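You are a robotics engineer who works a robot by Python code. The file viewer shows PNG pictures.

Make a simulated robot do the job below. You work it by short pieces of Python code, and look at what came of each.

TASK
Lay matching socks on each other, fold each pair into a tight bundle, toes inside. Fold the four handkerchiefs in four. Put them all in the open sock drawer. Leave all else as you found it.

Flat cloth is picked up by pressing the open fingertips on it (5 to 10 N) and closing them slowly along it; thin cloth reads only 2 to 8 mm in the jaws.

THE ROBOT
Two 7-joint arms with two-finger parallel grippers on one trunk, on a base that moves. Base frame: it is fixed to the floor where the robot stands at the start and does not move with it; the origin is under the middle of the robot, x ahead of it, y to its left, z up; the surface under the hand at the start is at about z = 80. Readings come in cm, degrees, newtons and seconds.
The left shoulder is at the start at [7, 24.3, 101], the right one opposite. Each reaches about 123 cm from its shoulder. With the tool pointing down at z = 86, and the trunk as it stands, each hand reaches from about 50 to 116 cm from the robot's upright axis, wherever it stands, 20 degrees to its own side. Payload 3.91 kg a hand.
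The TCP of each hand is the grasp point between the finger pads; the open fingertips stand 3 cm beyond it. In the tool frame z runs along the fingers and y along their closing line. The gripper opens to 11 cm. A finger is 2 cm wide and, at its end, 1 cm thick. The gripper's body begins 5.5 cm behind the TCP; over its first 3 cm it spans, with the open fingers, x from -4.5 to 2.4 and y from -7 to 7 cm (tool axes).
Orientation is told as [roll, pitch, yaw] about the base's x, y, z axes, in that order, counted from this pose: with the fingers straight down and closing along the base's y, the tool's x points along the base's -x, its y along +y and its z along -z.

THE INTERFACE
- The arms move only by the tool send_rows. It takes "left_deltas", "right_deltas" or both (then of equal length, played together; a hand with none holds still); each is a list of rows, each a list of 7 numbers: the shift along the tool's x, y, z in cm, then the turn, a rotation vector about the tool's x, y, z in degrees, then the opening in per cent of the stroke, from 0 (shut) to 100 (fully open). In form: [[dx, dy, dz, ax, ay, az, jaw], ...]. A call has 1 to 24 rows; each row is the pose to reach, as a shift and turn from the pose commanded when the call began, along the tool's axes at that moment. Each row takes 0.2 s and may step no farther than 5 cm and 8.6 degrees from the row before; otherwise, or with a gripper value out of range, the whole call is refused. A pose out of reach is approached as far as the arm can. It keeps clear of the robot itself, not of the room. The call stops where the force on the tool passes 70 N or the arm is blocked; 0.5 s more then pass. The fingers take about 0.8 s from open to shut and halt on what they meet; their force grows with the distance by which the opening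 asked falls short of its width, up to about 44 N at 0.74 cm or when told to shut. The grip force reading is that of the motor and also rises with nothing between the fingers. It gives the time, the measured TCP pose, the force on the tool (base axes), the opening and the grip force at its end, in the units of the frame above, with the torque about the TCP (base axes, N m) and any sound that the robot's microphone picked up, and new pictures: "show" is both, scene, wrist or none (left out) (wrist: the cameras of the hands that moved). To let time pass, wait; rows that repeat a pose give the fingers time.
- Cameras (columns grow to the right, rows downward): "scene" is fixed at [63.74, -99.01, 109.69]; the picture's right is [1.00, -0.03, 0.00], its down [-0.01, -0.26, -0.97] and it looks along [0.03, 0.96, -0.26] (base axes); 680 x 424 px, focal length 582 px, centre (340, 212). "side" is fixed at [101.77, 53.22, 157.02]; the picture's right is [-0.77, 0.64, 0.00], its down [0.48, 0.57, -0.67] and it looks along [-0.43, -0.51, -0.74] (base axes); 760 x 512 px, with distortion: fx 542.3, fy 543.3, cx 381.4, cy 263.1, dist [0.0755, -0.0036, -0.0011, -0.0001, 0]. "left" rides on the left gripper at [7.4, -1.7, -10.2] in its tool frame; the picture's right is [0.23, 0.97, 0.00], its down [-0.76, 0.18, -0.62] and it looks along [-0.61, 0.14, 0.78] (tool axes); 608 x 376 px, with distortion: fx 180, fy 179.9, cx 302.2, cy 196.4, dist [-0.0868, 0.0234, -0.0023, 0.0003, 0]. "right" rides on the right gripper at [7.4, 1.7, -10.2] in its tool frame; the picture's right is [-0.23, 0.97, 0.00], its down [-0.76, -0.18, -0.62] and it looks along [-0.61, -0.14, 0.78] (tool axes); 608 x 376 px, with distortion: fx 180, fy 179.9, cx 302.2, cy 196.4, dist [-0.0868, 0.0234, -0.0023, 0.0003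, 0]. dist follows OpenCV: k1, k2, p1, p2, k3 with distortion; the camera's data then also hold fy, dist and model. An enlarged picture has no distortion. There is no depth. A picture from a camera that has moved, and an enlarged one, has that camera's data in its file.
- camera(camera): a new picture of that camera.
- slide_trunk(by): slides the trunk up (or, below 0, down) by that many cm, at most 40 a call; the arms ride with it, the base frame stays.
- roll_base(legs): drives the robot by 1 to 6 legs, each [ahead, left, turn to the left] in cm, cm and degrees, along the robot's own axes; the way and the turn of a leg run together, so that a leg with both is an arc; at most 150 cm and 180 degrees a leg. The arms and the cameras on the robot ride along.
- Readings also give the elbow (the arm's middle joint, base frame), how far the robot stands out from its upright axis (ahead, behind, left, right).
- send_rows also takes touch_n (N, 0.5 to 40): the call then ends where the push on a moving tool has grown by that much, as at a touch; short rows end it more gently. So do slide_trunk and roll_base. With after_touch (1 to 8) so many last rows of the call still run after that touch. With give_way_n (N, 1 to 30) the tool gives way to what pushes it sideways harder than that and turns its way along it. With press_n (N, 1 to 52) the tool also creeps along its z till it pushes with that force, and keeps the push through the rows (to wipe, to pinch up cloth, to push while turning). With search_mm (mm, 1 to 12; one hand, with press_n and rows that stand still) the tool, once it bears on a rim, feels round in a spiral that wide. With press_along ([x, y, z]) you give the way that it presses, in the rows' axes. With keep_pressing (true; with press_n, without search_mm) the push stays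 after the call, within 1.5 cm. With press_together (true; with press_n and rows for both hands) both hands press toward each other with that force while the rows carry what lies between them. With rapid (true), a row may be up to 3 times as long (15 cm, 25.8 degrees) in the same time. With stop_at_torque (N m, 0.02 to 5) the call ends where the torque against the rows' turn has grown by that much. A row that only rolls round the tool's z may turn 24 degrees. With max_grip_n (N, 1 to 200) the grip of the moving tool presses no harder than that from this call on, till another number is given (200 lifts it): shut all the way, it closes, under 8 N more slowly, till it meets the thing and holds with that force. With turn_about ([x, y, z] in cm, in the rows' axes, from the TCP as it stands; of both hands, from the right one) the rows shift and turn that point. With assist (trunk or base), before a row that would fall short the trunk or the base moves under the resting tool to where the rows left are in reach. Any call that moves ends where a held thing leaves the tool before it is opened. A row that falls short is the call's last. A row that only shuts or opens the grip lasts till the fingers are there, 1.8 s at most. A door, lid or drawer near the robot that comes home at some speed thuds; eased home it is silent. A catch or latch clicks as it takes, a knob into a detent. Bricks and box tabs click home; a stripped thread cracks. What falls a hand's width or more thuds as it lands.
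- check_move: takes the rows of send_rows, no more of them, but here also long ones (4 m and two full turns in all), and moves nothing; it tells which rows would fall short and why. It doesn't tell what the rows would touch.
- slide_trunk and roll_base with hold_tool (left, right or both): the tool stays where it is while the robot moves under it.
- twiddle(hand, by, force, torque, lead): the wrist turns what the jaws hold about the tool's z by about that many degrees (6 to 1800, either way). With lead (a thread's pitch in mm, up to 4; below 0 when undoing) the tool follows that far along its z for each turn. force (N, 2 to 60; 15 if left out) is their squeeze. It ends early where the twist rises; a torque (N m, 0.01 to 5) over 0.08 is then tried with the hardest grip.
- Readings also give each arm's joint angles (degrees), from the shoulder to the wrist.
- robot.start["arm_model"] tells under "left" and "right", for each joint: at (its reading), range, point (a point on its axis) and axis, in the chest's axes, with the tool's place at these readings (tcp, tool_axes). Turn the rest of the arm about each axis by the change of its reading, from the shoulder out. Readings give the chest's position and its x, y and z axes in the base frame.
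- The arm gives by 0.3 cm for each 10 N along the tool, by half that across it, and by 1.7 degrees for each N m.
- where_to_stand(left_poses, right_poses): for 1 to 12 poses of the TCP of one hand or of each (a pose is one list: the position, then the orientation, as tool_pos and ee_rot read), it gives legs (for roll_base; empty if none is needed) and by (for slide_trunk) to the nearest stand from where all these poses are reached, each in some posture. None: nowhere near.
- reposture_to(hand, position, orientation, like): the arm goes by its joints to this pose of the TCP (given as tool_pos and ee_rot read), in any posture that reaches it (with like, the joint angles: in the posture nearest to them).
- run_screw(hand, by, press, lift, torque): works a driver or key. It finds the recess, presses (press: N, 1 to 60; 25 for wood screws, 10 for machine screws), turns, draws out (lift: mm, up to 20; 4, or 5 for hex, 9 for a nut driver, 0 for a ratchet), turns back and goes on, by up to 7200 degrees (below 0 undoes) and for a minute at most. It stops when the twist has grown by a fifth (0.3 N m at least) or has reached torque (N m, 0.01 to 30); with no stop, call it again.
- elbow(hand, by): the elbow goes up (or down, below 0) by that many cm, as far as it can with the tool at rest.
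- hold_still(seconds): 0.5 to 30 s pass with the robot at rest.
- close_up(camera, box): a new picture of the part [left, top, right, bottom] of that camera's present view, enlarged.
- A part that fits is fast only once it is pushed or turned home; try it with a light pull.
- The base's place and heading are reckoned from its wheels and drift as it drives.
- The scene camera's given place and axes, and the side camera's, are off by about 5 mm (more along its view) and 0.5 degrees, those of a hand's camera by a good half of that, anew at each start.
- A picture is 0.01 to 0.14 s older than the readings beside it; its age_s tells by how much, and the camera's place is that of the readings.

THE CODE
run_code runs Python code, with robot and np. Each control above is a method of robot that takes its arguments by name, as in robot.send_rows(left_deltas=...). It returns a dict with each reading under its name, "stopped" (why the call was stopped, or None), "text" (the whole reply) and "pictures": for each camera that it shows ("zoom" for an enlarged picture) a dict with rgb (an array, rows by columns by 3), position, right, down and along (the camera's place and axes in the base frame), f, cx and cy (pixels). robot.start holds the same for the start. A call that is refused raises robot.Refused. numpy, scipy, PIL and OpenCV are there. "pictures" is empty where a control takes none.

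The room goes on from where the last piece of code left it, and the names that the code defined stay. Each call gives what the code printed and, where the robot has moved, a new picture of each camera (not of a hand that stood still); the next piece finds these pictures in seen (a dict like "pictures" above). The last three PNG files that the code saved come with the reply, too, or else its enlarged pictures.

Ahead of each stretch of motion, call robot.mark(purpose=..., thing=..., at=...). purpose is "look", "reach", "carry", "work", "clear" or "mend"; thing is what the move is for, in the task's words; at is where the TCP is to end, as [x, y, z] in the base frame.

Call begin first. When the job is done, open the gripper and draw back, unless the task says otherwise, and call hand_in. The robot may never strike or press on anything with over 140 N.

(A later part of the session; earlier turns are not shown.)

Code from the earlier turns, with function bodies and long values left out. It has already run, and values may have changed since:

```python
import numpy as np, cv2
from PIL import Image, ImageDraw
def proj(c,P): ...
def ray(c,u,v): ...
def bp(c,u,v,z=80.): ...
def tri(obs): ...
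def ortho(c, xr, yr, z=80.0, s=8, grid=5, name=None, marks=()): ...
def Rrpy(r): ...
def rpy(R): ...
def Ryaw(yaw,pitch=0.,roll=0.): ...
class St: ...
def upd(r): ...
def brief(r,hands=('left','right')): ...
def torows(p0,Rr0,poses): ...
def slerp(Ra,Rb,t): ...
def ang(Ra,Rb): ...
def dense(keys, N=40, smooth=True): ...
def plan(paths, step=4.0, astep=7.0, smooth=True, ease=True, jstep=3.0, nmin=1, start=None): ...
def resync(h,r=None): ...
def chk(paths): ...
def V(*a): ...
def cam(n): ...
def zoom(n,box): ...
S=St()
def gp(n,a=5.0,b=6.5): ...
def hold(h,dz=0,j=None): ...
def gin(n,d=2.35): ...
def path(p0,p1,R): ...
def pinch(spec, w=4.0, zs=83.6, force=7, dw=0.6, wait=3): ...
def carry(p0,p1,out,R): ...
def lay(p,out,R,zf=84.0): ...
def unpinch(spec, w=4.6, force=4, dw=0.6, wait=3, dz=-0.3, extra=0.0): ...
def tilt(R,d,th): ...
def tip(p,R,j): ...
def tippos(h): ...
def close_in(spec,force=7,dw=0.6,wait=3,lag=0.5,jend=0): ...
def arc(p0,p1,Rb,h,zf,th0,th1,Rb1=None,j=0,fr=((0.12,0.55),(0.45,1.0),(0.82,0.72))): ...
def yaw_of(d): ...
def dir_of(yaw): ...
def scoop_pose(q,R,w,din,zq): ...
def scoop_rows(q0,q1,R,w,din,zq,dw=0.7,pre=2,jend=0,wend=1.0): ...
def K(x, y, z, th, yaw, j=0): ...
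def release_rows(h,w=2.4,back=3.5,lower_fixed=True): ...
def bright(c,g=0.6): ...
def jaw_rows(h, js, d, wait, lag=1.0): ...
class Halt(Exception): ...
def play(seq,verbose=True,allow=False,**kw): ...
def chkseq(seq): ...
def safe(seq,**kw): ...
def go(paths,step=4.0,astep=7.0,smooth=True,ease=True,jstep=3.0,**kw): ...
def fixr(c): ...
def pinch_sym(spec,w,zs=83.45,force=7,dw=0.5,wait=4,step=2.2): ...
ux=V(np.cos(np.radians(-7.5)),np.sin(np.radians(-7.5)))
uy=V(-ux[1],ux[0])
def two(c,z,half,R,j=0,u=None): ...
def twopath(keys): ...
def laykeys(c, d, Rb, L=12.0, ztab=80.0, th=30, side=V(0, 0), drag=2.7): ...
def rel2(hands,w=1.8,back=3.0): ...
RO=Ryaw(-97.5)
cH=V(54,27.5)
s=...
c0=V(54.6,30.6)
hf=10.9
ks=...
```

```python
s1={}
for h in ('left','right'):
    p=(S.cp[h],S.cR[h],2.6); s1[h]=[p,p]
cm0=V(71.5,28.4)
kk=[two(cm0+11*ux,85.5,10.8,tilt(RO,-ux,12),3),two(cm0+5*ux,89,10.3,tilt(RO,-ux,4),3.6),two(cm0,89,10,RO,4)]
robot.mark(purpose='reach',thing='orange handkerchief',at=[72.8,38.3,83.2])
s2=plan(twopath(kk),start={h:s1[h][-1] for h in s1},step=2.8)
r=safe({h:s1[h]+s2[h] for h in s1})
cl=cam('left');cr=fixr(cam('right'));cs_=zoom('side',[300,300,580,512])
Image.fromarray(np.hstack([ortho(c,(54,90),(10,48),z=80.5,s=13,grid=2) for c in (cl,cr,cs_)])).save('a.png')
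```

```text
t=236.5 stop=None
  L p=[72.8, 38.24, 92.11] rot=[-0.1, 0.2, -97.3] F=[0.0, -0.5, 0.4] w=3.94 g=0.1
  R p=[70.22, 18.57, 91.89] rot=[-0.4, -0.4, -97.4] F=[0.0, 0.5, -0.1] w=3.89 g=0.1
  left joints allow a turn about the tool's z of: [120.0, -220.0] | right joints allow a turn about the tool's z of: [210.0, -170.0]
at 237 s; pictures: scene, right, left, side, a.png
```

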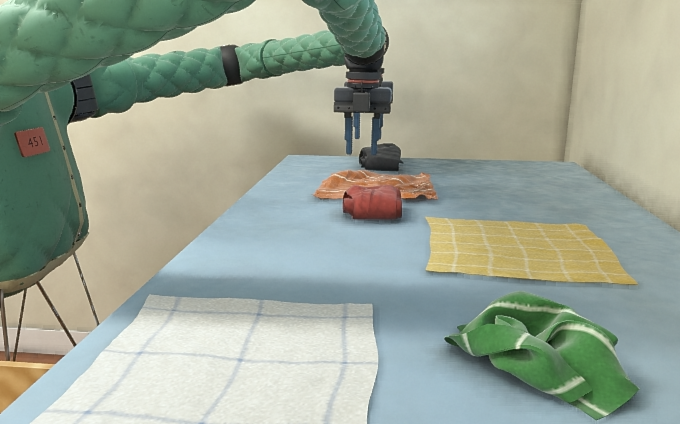

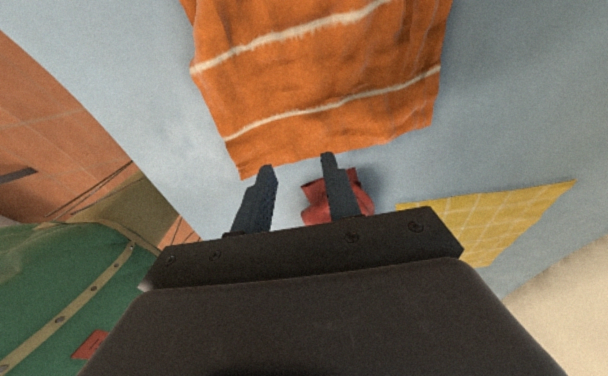

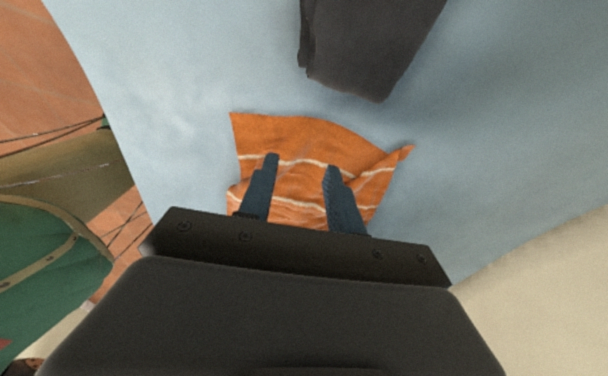

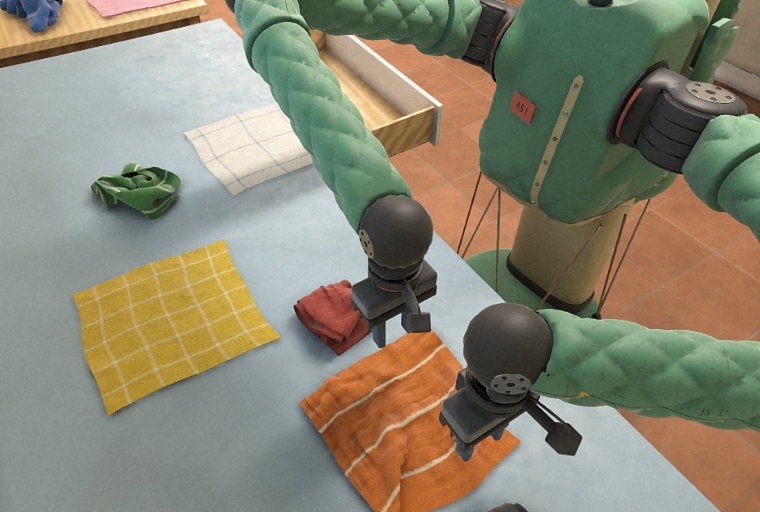

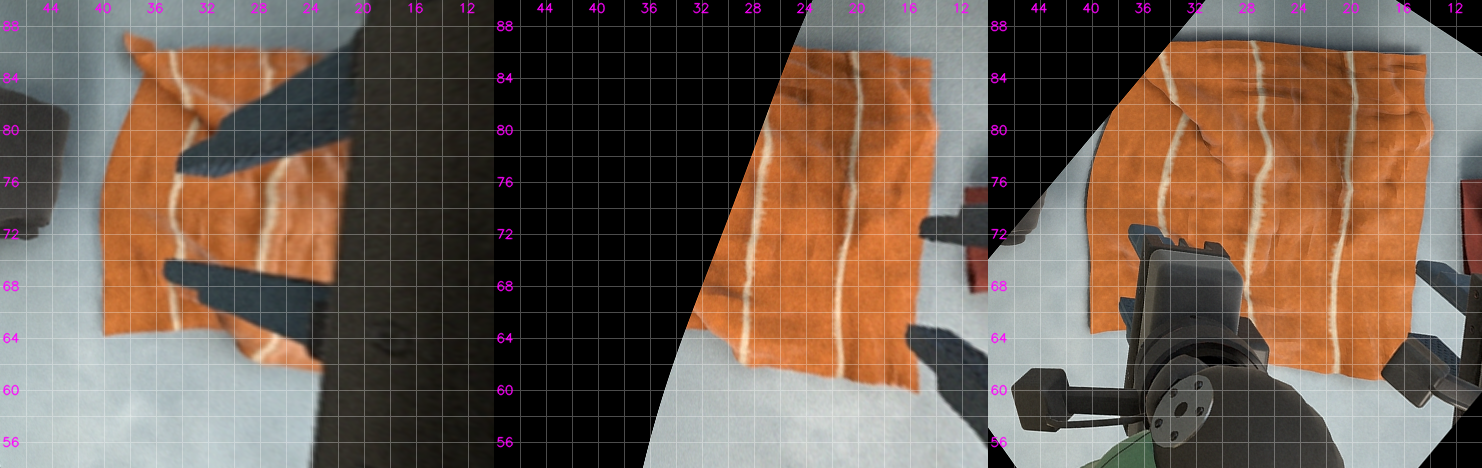

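```python
def pinch2(spec,w=3.6,zs=80.4,force=7.5,dw=0.5,wait=4,step=2.4):
    s1=plan({h:[tip(V(*c,zs+1.6),R,w),tip(V(*c,zs),R,w)] for h,(c,R) in spec.items()},step=step)
    safe(s1,verbose=False)
    js=list(np.arange(w-dw,1.19,-dw))+[0,0]
    r=play({h:jaw_rows(h,js,V(0,0),wait) for h in spec},press_n=force)
    for h in spec:
        if r[h+'_width']<0.11: raise Halt('empty '+h)
    return r
oL=V(77.1,36.4); oR=V(73.4,18.1)
r=pinch2({'left':(oL,Ryaw(-100)),'right':(oR,Ryaw(-94.5))})
c0=(oL+oR)/2
robot.mark(purpose='work',thing='orange handkerchief: fold in half',at=[64,38.5,84])
u0=(oL-oR)/np.linalg.norm(oL-oR)
ks=[two(c0,86,9.5,RO,u=u0),two(c0+V(1,0.3),92,9.8,RO),two(V(79,27.6),94.2,10.0,RO)]
r=go(twopath(ks),step=2.6)
z=zoom('scene',[330,90,510,220])
z2=zoom('side',[250,330,560,512])
```

```text
t=242.1 stop=None
  L p=[77.04, 36.29, 83.08] rot=[-0.1, 0.0, -99.9] F=[-0.1, -0.3, 6.4] w=0.18 g=43.6
  R p=[73.42, 18.18, 83.11] rot=[-0.1, -0.1, -94.4] F=[0.0, 0.1, 8.0] w=0.18 g=41.0
  left joints allow a turn about the tool's z of: [110.0, -220.0] | right joints allow a turn about the tool's z of: [210.0, -160.0]
t=244.2 stop=None
  L p=[80.37, 37.49, 97.1] rot=[-0.2, 0.0, -97.5] F=[-0.3, -1.3, -0.1] w=0.18 g=44.4
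  R p=[77.73, 17.8, 97.02] rot=[-0.2, -0.2, -97.3] F=[0.1, 1.2, 0.0] w=0.18 g=40.9
  left joints allow a turn about the tool's z of: [110.0, -230.0] | right joints allow a turn about the tool's z of: [210.0, -160.0]
at 245 s; pictures: scene, right, left, side, 305_zoom.png, 306_zoom.png
```

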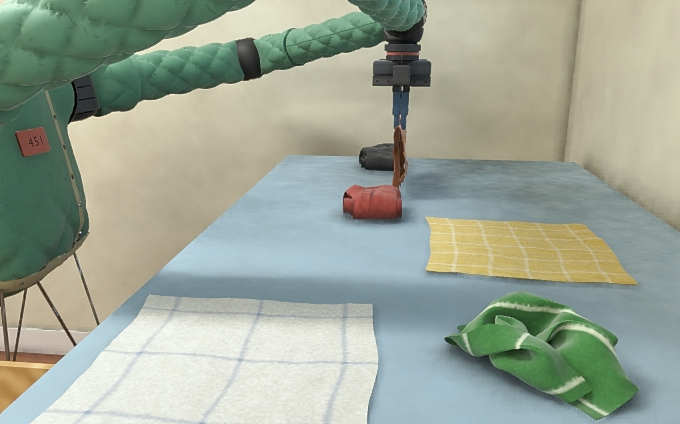

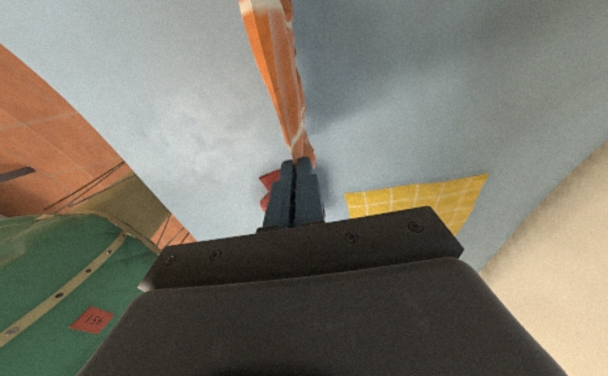

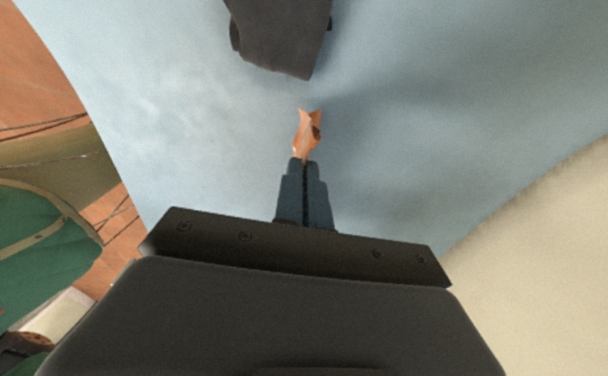

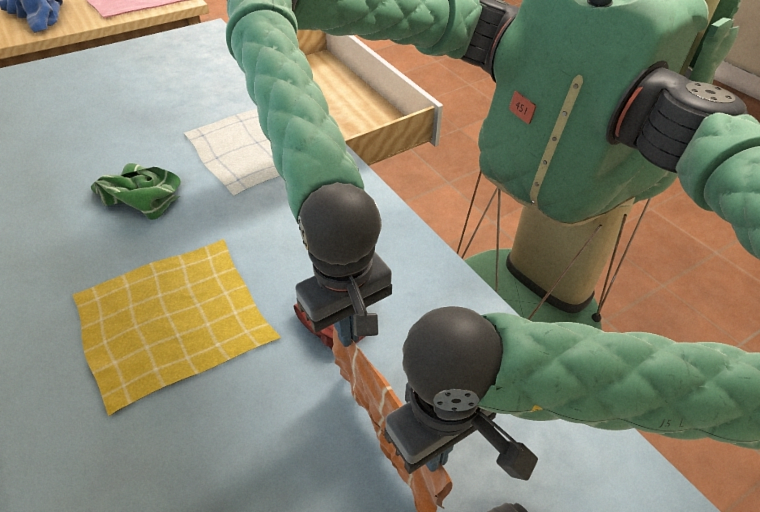

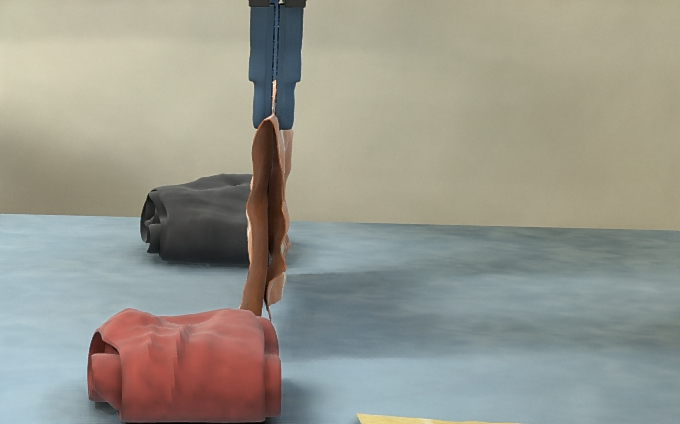

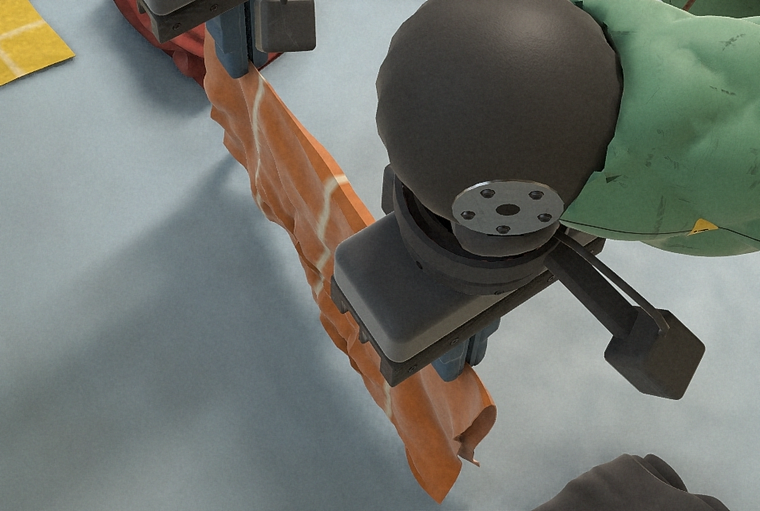

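```python
cs=(tippos('left')[:2]+tippos('right')[:2])/2; half=9.95
ks=[two(c,z,half,R) for c,z,R in laykeys(cs,-ux,RO,side=-0.5*uy)]
r=go(twopath(ks),step=1.8)
z2=zoom('side',[330,300,580,512])
```

```text
t=249.0 stop=None
  L p=[62.96, 39.38, 83.52] rot=[30.0, 0.0, -97.6] F=[-0.9, -2.3, -1.4] w=0.18 g=44.1
  R p=[60.27, 19.54, 83.46] rot=[29.8, -0.2, -97.3] F=[0.4, 2.3, 0.4] w=0.18 g=41.0
  left joints allow a turn about the tool's z of: [130.0, -210.0] | right joints allow a turn about the tool's z of: [140.0, -200.0]
at 249 s; pictures: scene, right, left, side, 310_zoom.png
```

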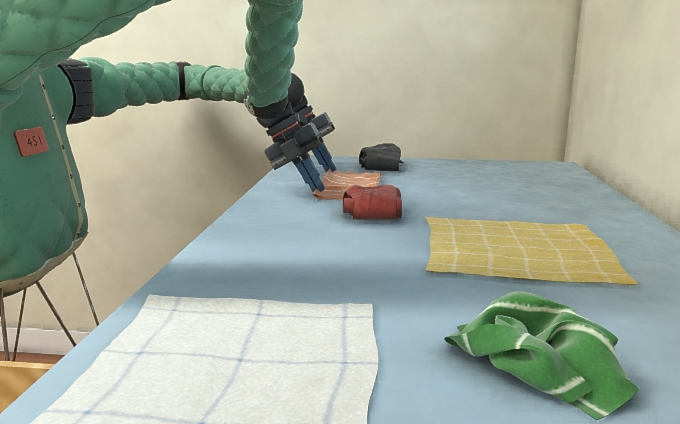

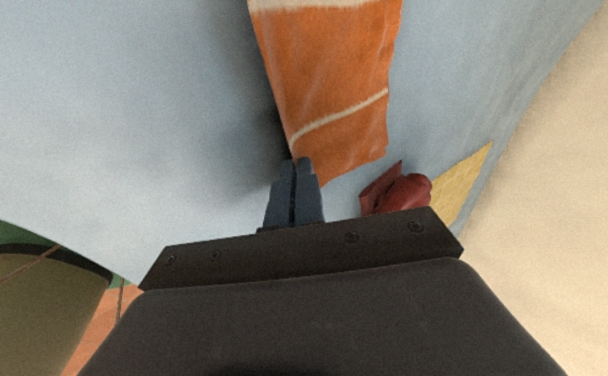

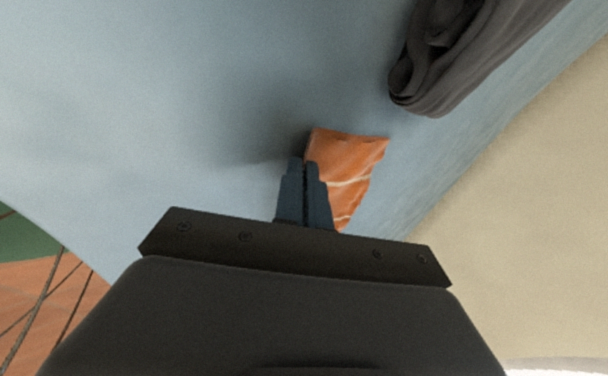

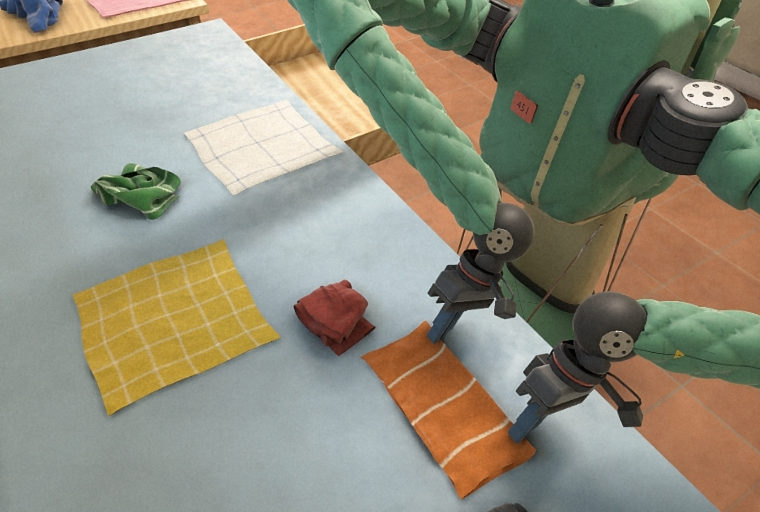

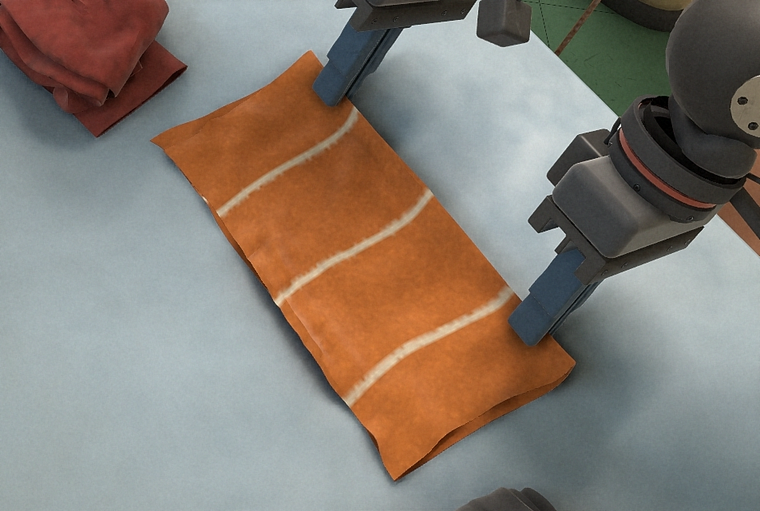

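```python
def b2b(c,z,hs,yaw=-7.5,j=0,lean=6,d=None,th=0):
    # left near, right far, back to back along the spine; th: lean of both against the laying direction d
    u=V(np.cos(np.radians(yaw)),np.sin(np.radians(yaw)))
    RLn=tilt(Ryaw(yaw),u,lean); RRf=tilt(Ryaw(yaw-180),-u,lean)
    if th: RLn=tilt(RLn,-d,th); RRf=tilt(RRf,-d,th)
    return tip(V(*(c-hs*u),z),RLn,j),tip(V(*(c+hs*u),z),RRf,j)
robot.mark(purpose='clear',thing='orange handkerchief',at=[63,29,90])
s1,kb=rel2(('left','right'))
cS=V(68.3,28.5); hv=b2b(cS,87,5.2,j=6)
s2=plan({'left':[kb['left'],(V(60,39,90.5),tilt(Ryaw(-75),ux,14),3.5),(V(60,35,91),tilt(Ryaw(-25),ux,7),5),hv[0]],
         'right':[kb['right'],(V(66,17,91.5),tilt(Ryaw(-115),ux,10),3.5),(V(75,21,91.5),tilt(Ryaw(-170),-ux,4),5),hv[1]]},start={h:s1[h][-1] for h in s1},step=3,astep=8)
r=safe({h:s1[h]+s2[h] for h in s1})
print(S.q, r['left_elbow'],r['right_elbow'])
cl=cam('left');cr=fixr(cam('right'))
Image.fromarray(np.hstack([ortho(c,(56,82),(10,48),z=80.5,s=18,grid=2) for c in (cl,cr)])).save('a.png')
```

```text
t=253.4 stop=None
  L p=[62.87, 29.26, 89.83] rot=[0.0, -5.8, -7.6] F=[0.0, -0.3, -0.1] w=5.87 g=0.0
  R p=[73.68, 27.81, 89.87] rot=[0.4, -6.0, 172.3] F=[0.1, 0.1, -0.4] w=5.87 g=0.1
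  left joints allow a turn about the tool's z of: [220.0, -110.0] | right joints allow a turn about the tool's z of: [110.0, -250.0]
{'left': [97.0, 64.2, -87.6, 126.2, 92.3, -91.9, 54.5], 'right': [114.8, -3.3, -113.3, 78.3, -53.8, 74.4, 77.8]} [33.7, 71.3, 104.4] [56.4, -17.8, 122.2]
at 253 s; pictures: scene, right, left, side, a.png
```

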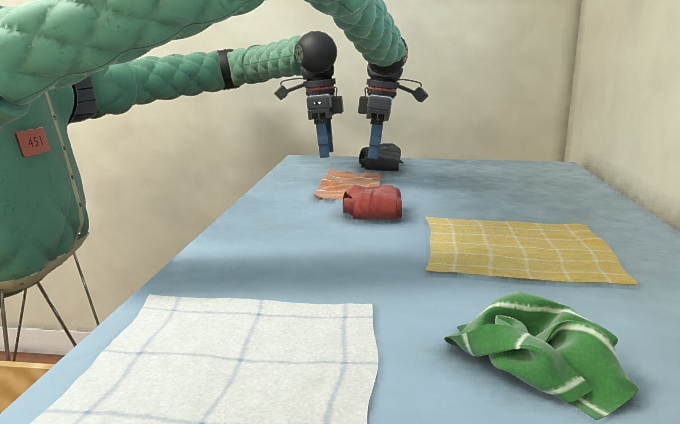

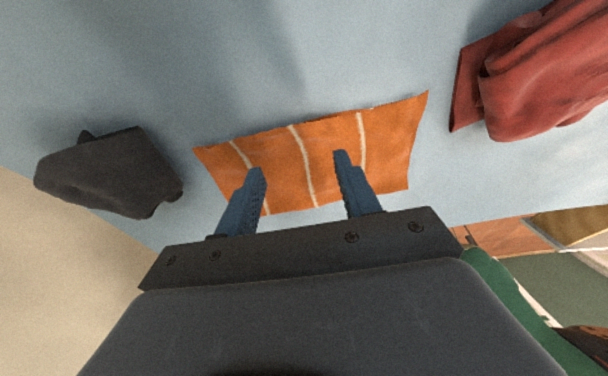

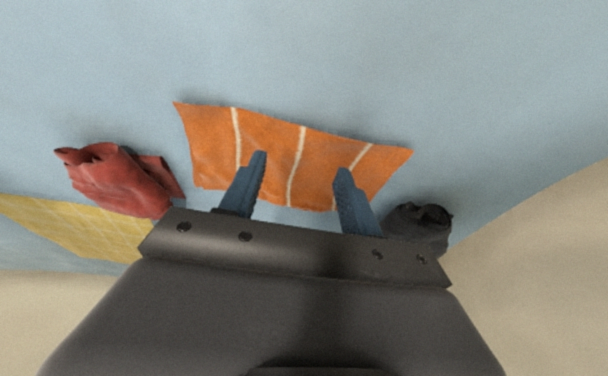

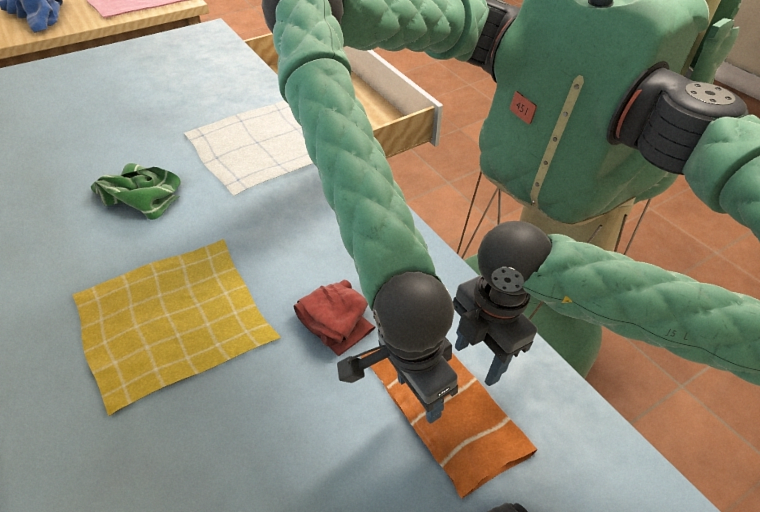

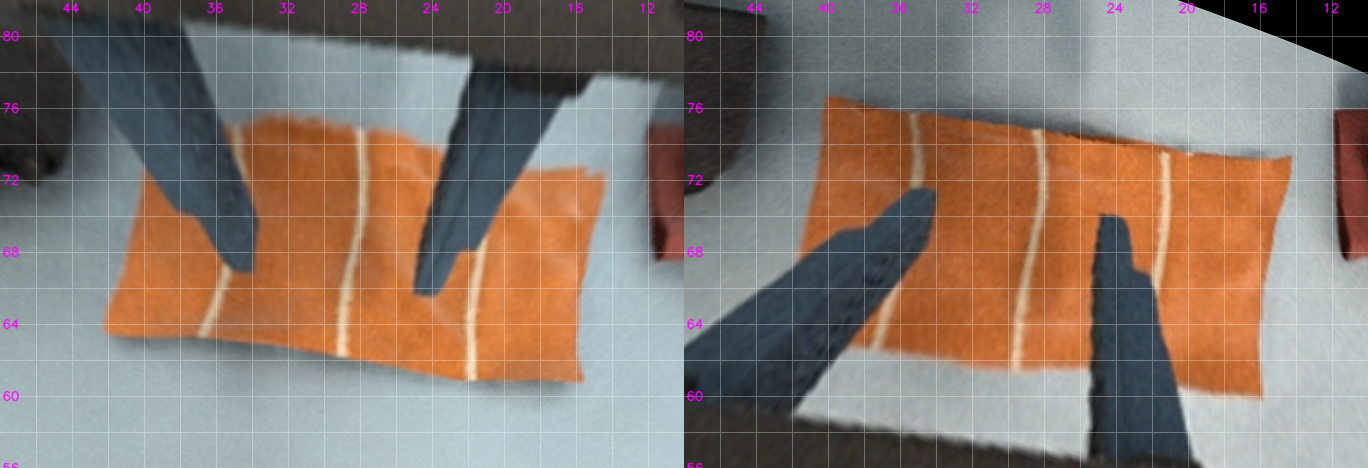

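```python
cS=V(68.45,28.2); hs=4.45
robot.mark(purpose='reach',thing='orange handkerchief',at=[64,28.8,83.2])
r=go(twopath([b2b(cS,82.2,hs,j=6,lean=8),b2b(cS,80.55,hs,j=6,lean=8)]),step=2.4,verbose=False)
js=list(np.arange(5.45,1.19,-0.53))+[0,0]
r=play({h:jaw_rows(h,js,V(0,0),5) for h in ('left','right')},press_n=10)
zl=zoom('left',[130,70,480,250]);zr=zoom('right',[130,70,480,250]); z2=zoom('side',[330,320,580,512])
```

```text
t=265.7 stop=None
  L p=[63.76, 28.84, 83.2] rot=[0.2, -8.2, -7.6] F=[0.6, 0.6, 9.7] w=0.33 g=13.1
  R p=[73.18, 27.59, 83.27] rot=[-0.1, -8.2, 172.5] F=[-1.4, -0.3, 12.4] w=0.33 g=8.3
  left joints allow a turn about the tool's z of: [220.0, -110.0] | right joints allow a turn about the tool's z of: [110.0, -250.0]
at 266 s; pictures: scene, right, left, side, 320_zoom.png, 321_zoom.png, 322_zoom.png
```

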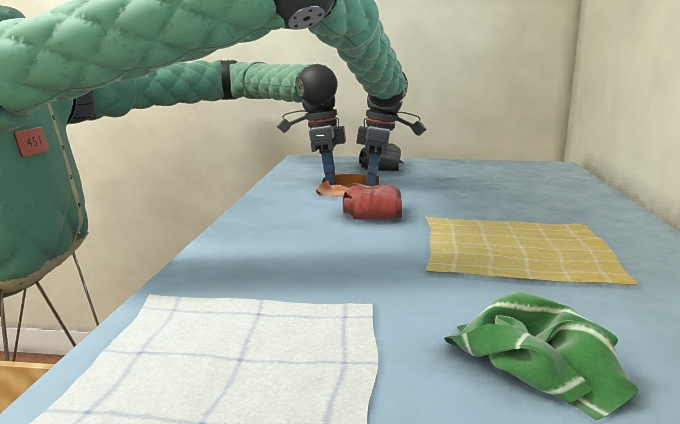

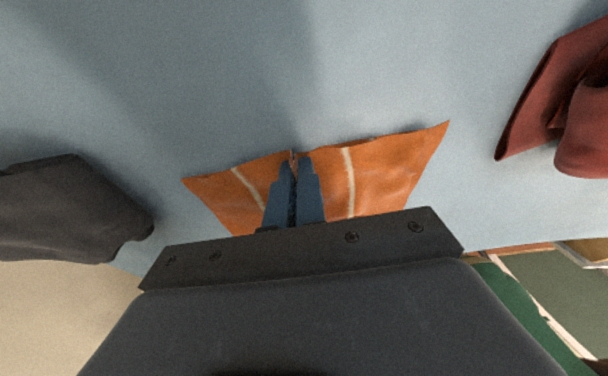

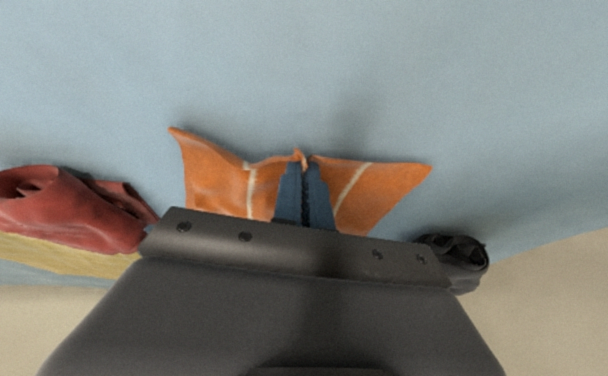

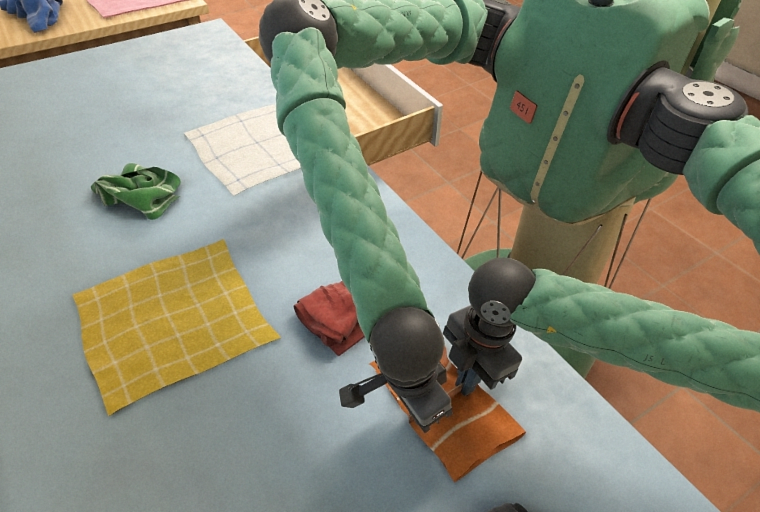

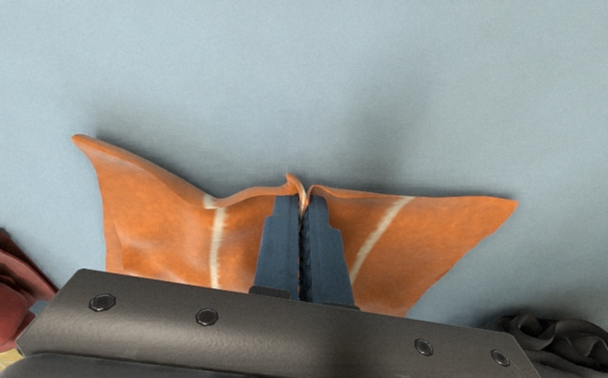

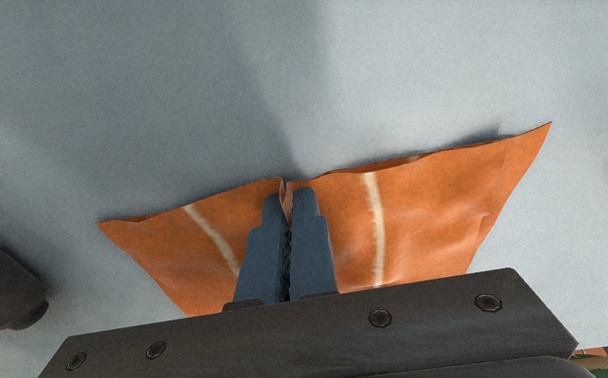

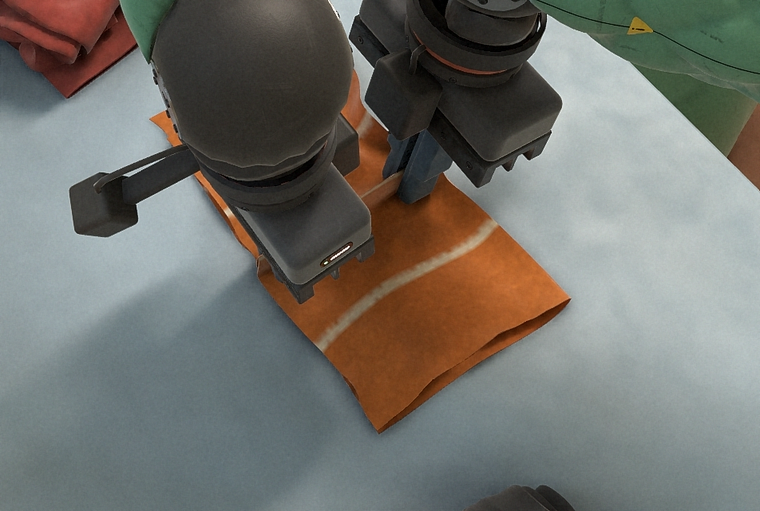

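```python
robot.mark(purpose='work',thing='orange handkerchief: fold in four',at=[53,13,84])
cL=V(60.0,30.0)
r=go(twopath([b2b(cS,85,hs,lean=8),b2b(cS+V(-0.7,0.2),91,hs,lean=8),b2b(cS+V(-4,1),93,hs,lean=8),b2b(cL,92.6,hs,lean=8)]),step=2.2)
z=zoom('scene',[250,100,430,213]); z2=zoom('side',[400,320,620,480]); zl=zoom('left',[200,60,400,220])
```

```text
t=268.7 stop=None
  L p=[55.18, 30.72, 95.47] rot=[-0.1, -7.7, -7.6] F=[2.0, -0.9, -0.5] w=0.31 g=12.0
  R p=[64.75, 29.4, 95.4] rot=[0.2, -8.0, 172.4] F=[-2.1, 0.2, -0.5] w=0.33 g=7.6
  left joints allow a turn about the tool's z of: [230.0, -110.0] | right joints allow a turn about the tool's z of: [110.0, -260.0]
at 269 s; pictures: scene, right, left, side, 326_zoom.png, 327_zoom.png, 328_zoom.png
```

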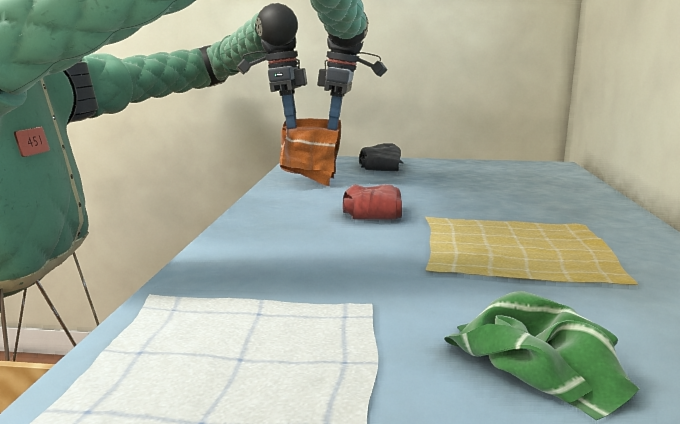

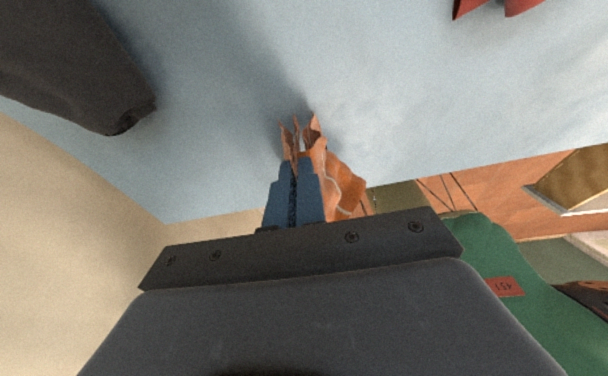

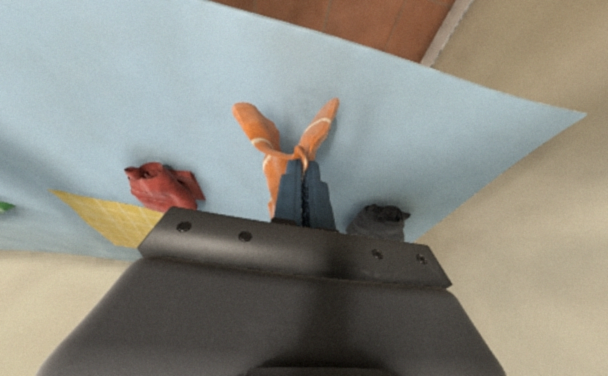

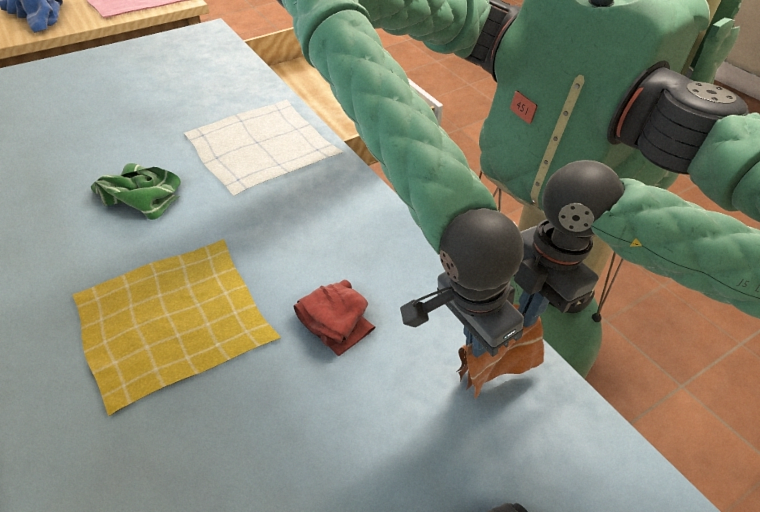

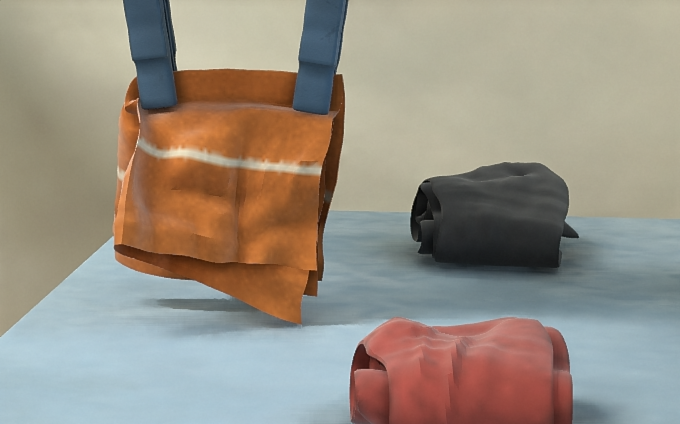

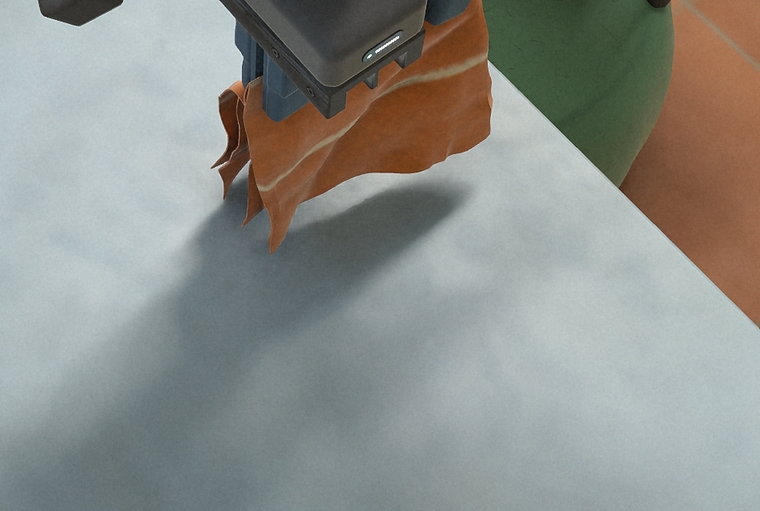

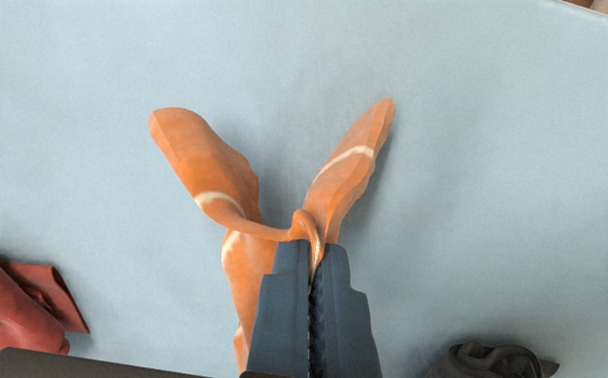

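```python
d=-uy
def lay2(cL,d,pts,hs,yaw=-7.5,side=V(0,0)):
    return [b2b(cL+s*d+side*min(1,s/10),80+z,hs,yaw=yaw,lean=8,d=d,th=th) for s,z,th in pts]
LP=[(3,11.0,0),(7,9.0,3),(11,6.8,10),(15,4.4,19),(18,2.4,26),(20,1.3,30)]
ks=lay2(cL,d,LP,4.35,side=V(-1,0))
r=go(twopath(ks[:3]),step=1.8)
zl=zoom('left',[200,60,400,220]); z=zoom('scene',[240,120,400,230])
```

```text
t=271.9 stop=None
  L p=[52.75, 19.21, 89.59] rot=[9.7, -7.7, -8.9] F=[0.6, -0.5, -0.5] w=0.31 g=12.3
  R p=[62.16, 17.9, 89.62] rot=[-9.8, -7.7, 173.9] F=[-0.6, 0.2, -0.3] w=0.33 g=7.7
  left joints allow a turn about the tool's z of: [240.0, -90.0] | right joints allow a turn about the tool's z of: [130.0, -260.0]
at 272 s; pictures: scene, right, left, side, 332_zoom.png, 333_zoom.png
```

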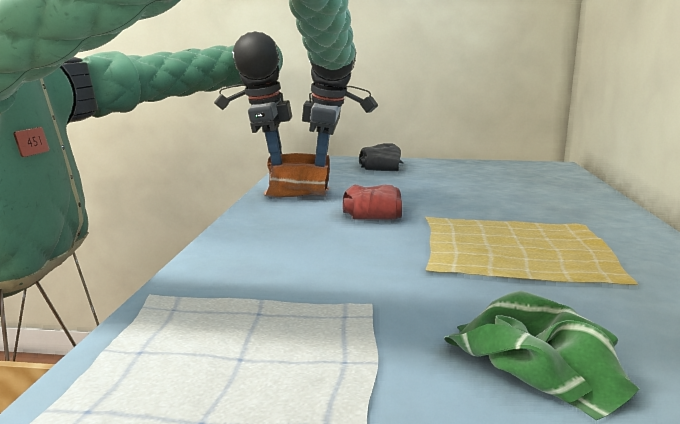

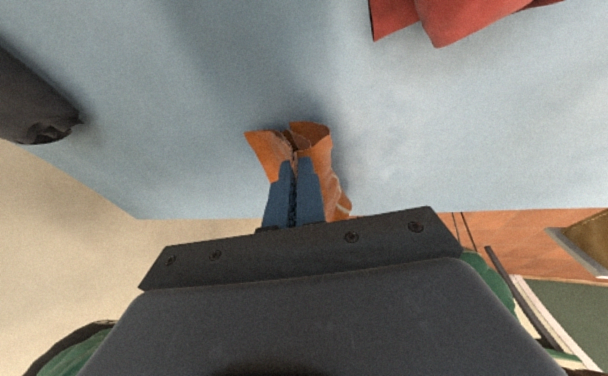

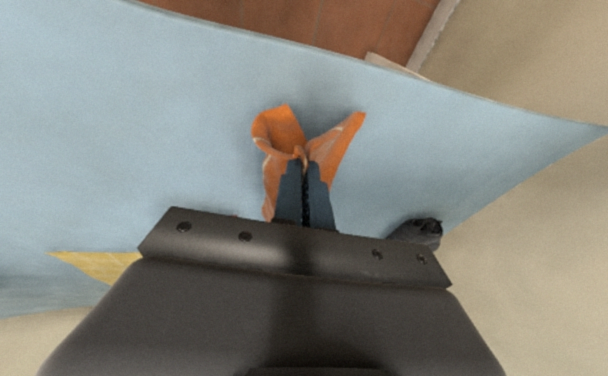

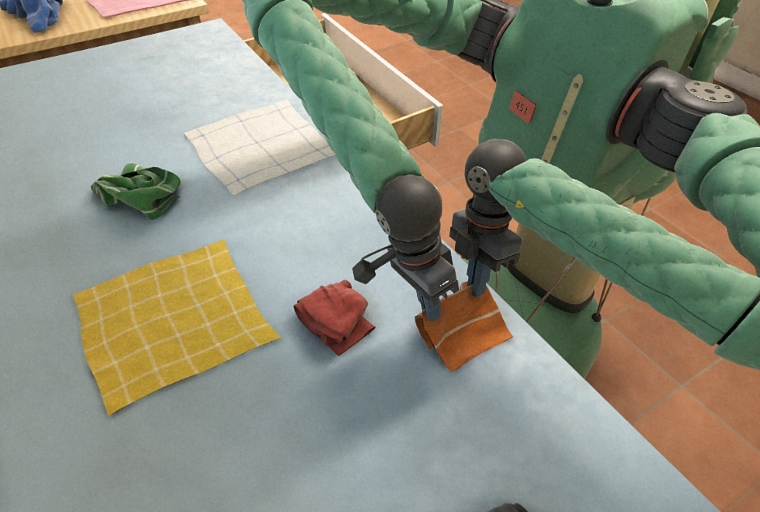

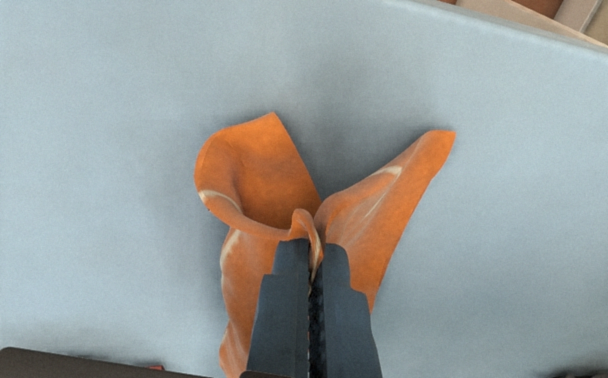

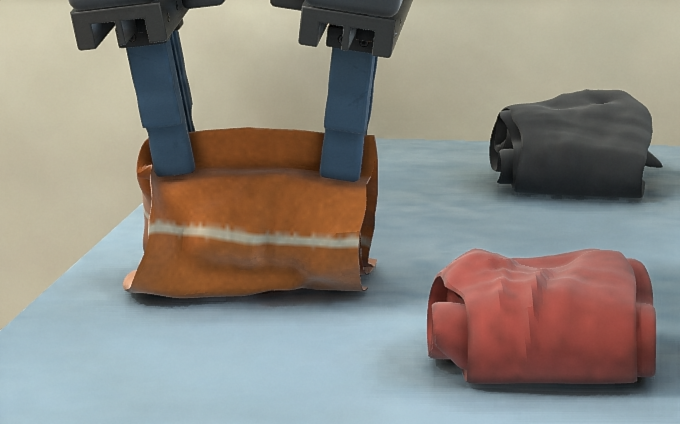

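```python
LP2=[(15,5.0,22),(18.5,3.0,32),(21,1.55,38)]
ks=lay2(cL,d,LP2,4.35,side=V(-1,0))
r=go(twopath(ks),step=1.6,astep=5)
zl=zoom('left',[200,40,450,220]); z=zoom('scene',[240,130,400,240]); z2=zoom('side',[380,270,560,430])
```

```text
t=274.9 stop=None
  L p=[51.28, 7.96, 83.74] rot=[38.1, -6.1, -12.6] F=[0.9, -0.2, -0.1] w=0.31 g=12.0
  R p=[60.73, 6.64, 83.84] rot=[-37.9, -6.4, 177.6] F=[-0.7, 1.0, -0.2] w=0.33 g=6.7
  left joints allow a turn about the tool's z of: [260.0, -80.0] | right joints allow a turn about the tool's z of: [170.0, -250.0]
at 275 s; pictures: scene, right, left, side, 337_zoom.png, 338_zoom.png, 339_zoom.png
```

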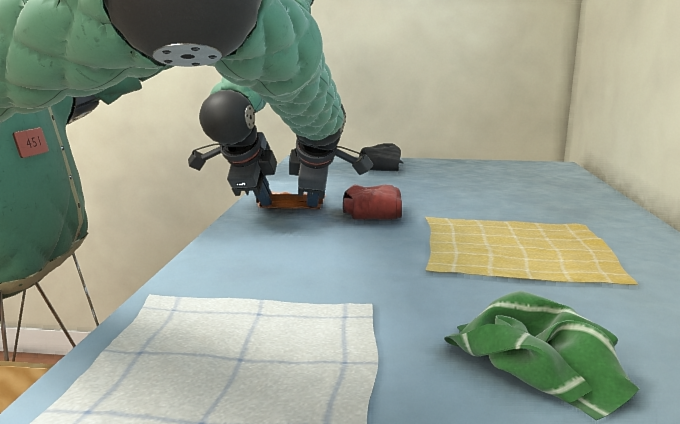

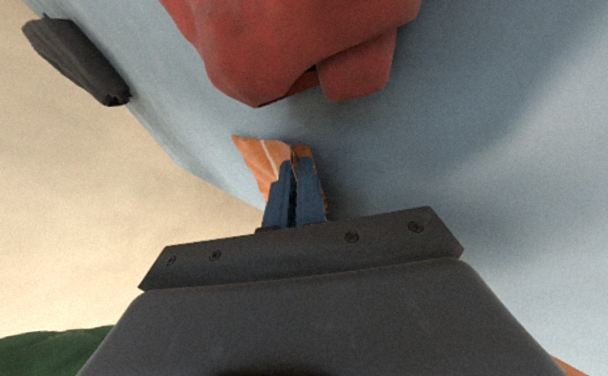

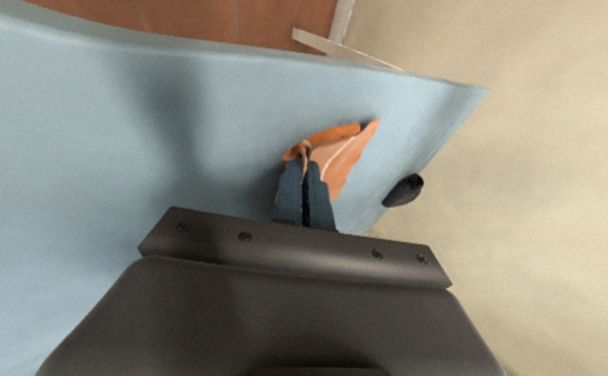

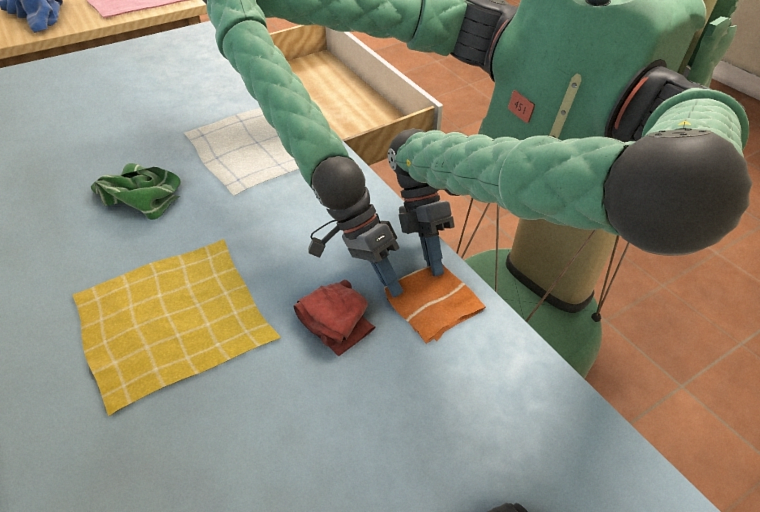

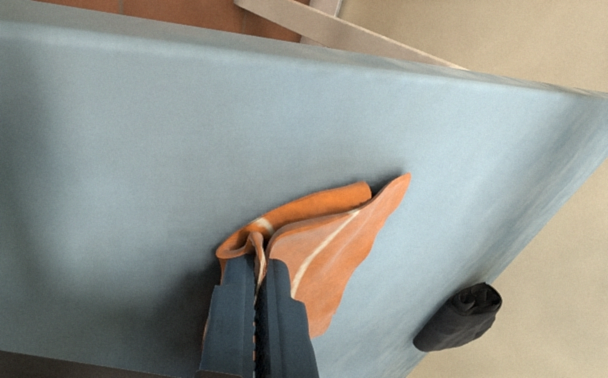

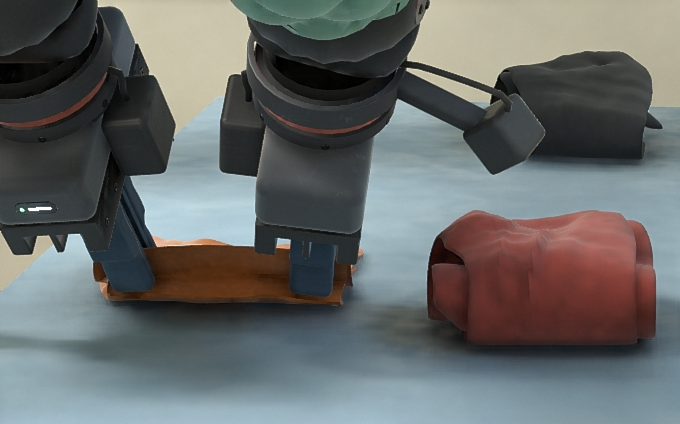

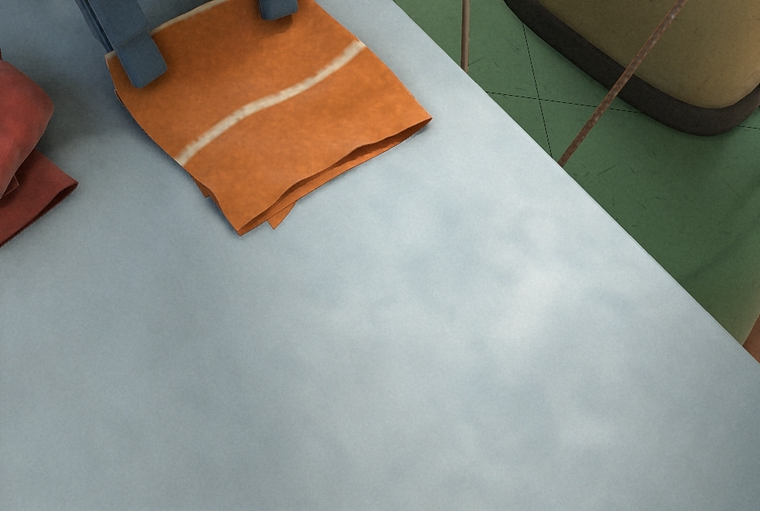

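```python
robot.mark(purpose='clear',thing='orange handkerchief',at=[52,4,88])
s1,kb=rel2(('left','right'),w=2.0,back=4.5)
yL=V(94.3,-3.8); yR=V(91.4,-24.0); RO=Ryaw(-98)
s2=plan({'left':[kb['left'],(V(54,3,94),tilt(Ryaw(-15),-d,20),3),(V(68,3,98),Ryaw(-50),3.6),(V(86,-2,95),Ryaw(-90),3.6),(V(*yL,91.5),RO,3.6)],
         'right':[kb['right'],(V(66,-2,94),tilt(Ryaw(-180),-d,20),3),(V(80,-14,97),Ryaw(-145),3.6),(V(89,-22,94),Ryaw(-105),3.6),(V(*yR,91.5),RO,3.6)]},start={h:s1[h][-1] for h in s1},step=3.6,astep=8)
n1=3
r=safe({h:s1[h]+s2[h][:n1] for h in s1},verbose=False)
robot.mark(purpose='reach',thing='yellow handkerchief',at=[94.3,-3.8,83.2])
r=safe({h:s2[h][n1:] for h in s1})
z=zoom('scene',[240,160,360,235]); z2=zoom('side',[360,230,520,370])
cl=cam('left');cr=fixr(cam('right'))
Image.fromarray(np.hstack([ortho(c,(74,112),(-33,6),z=80.2,s=16,grid=2) for c in (cl,cr)])).save('a.png')
Image.fromarray(z['rgb']).save('b.png');Image.fromarray(z2['rgb']).save('c.png')
```

```text
t=280.5 stop=None
  L p=[94.29, -3.87, 91.25] rot=[-0.4, 0.1, -98.1] F=[-0.3, -0.2, -0.1] w=3.54 g=0.1
  R p=[91.46, -23.95, 91.57] rot=[0.1, -0.1, -98.0] F=[0.3, 0.0, -0.7] w=3.41 g=0.0
  left joints allow a turn about the tool's z of: [120.0, -220.0] | right joints allow a turn about the tool's z of: [220.0, -130.0]
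at 280 s; pictures: scene, right, left, side, a.png, b.png, c.png
```

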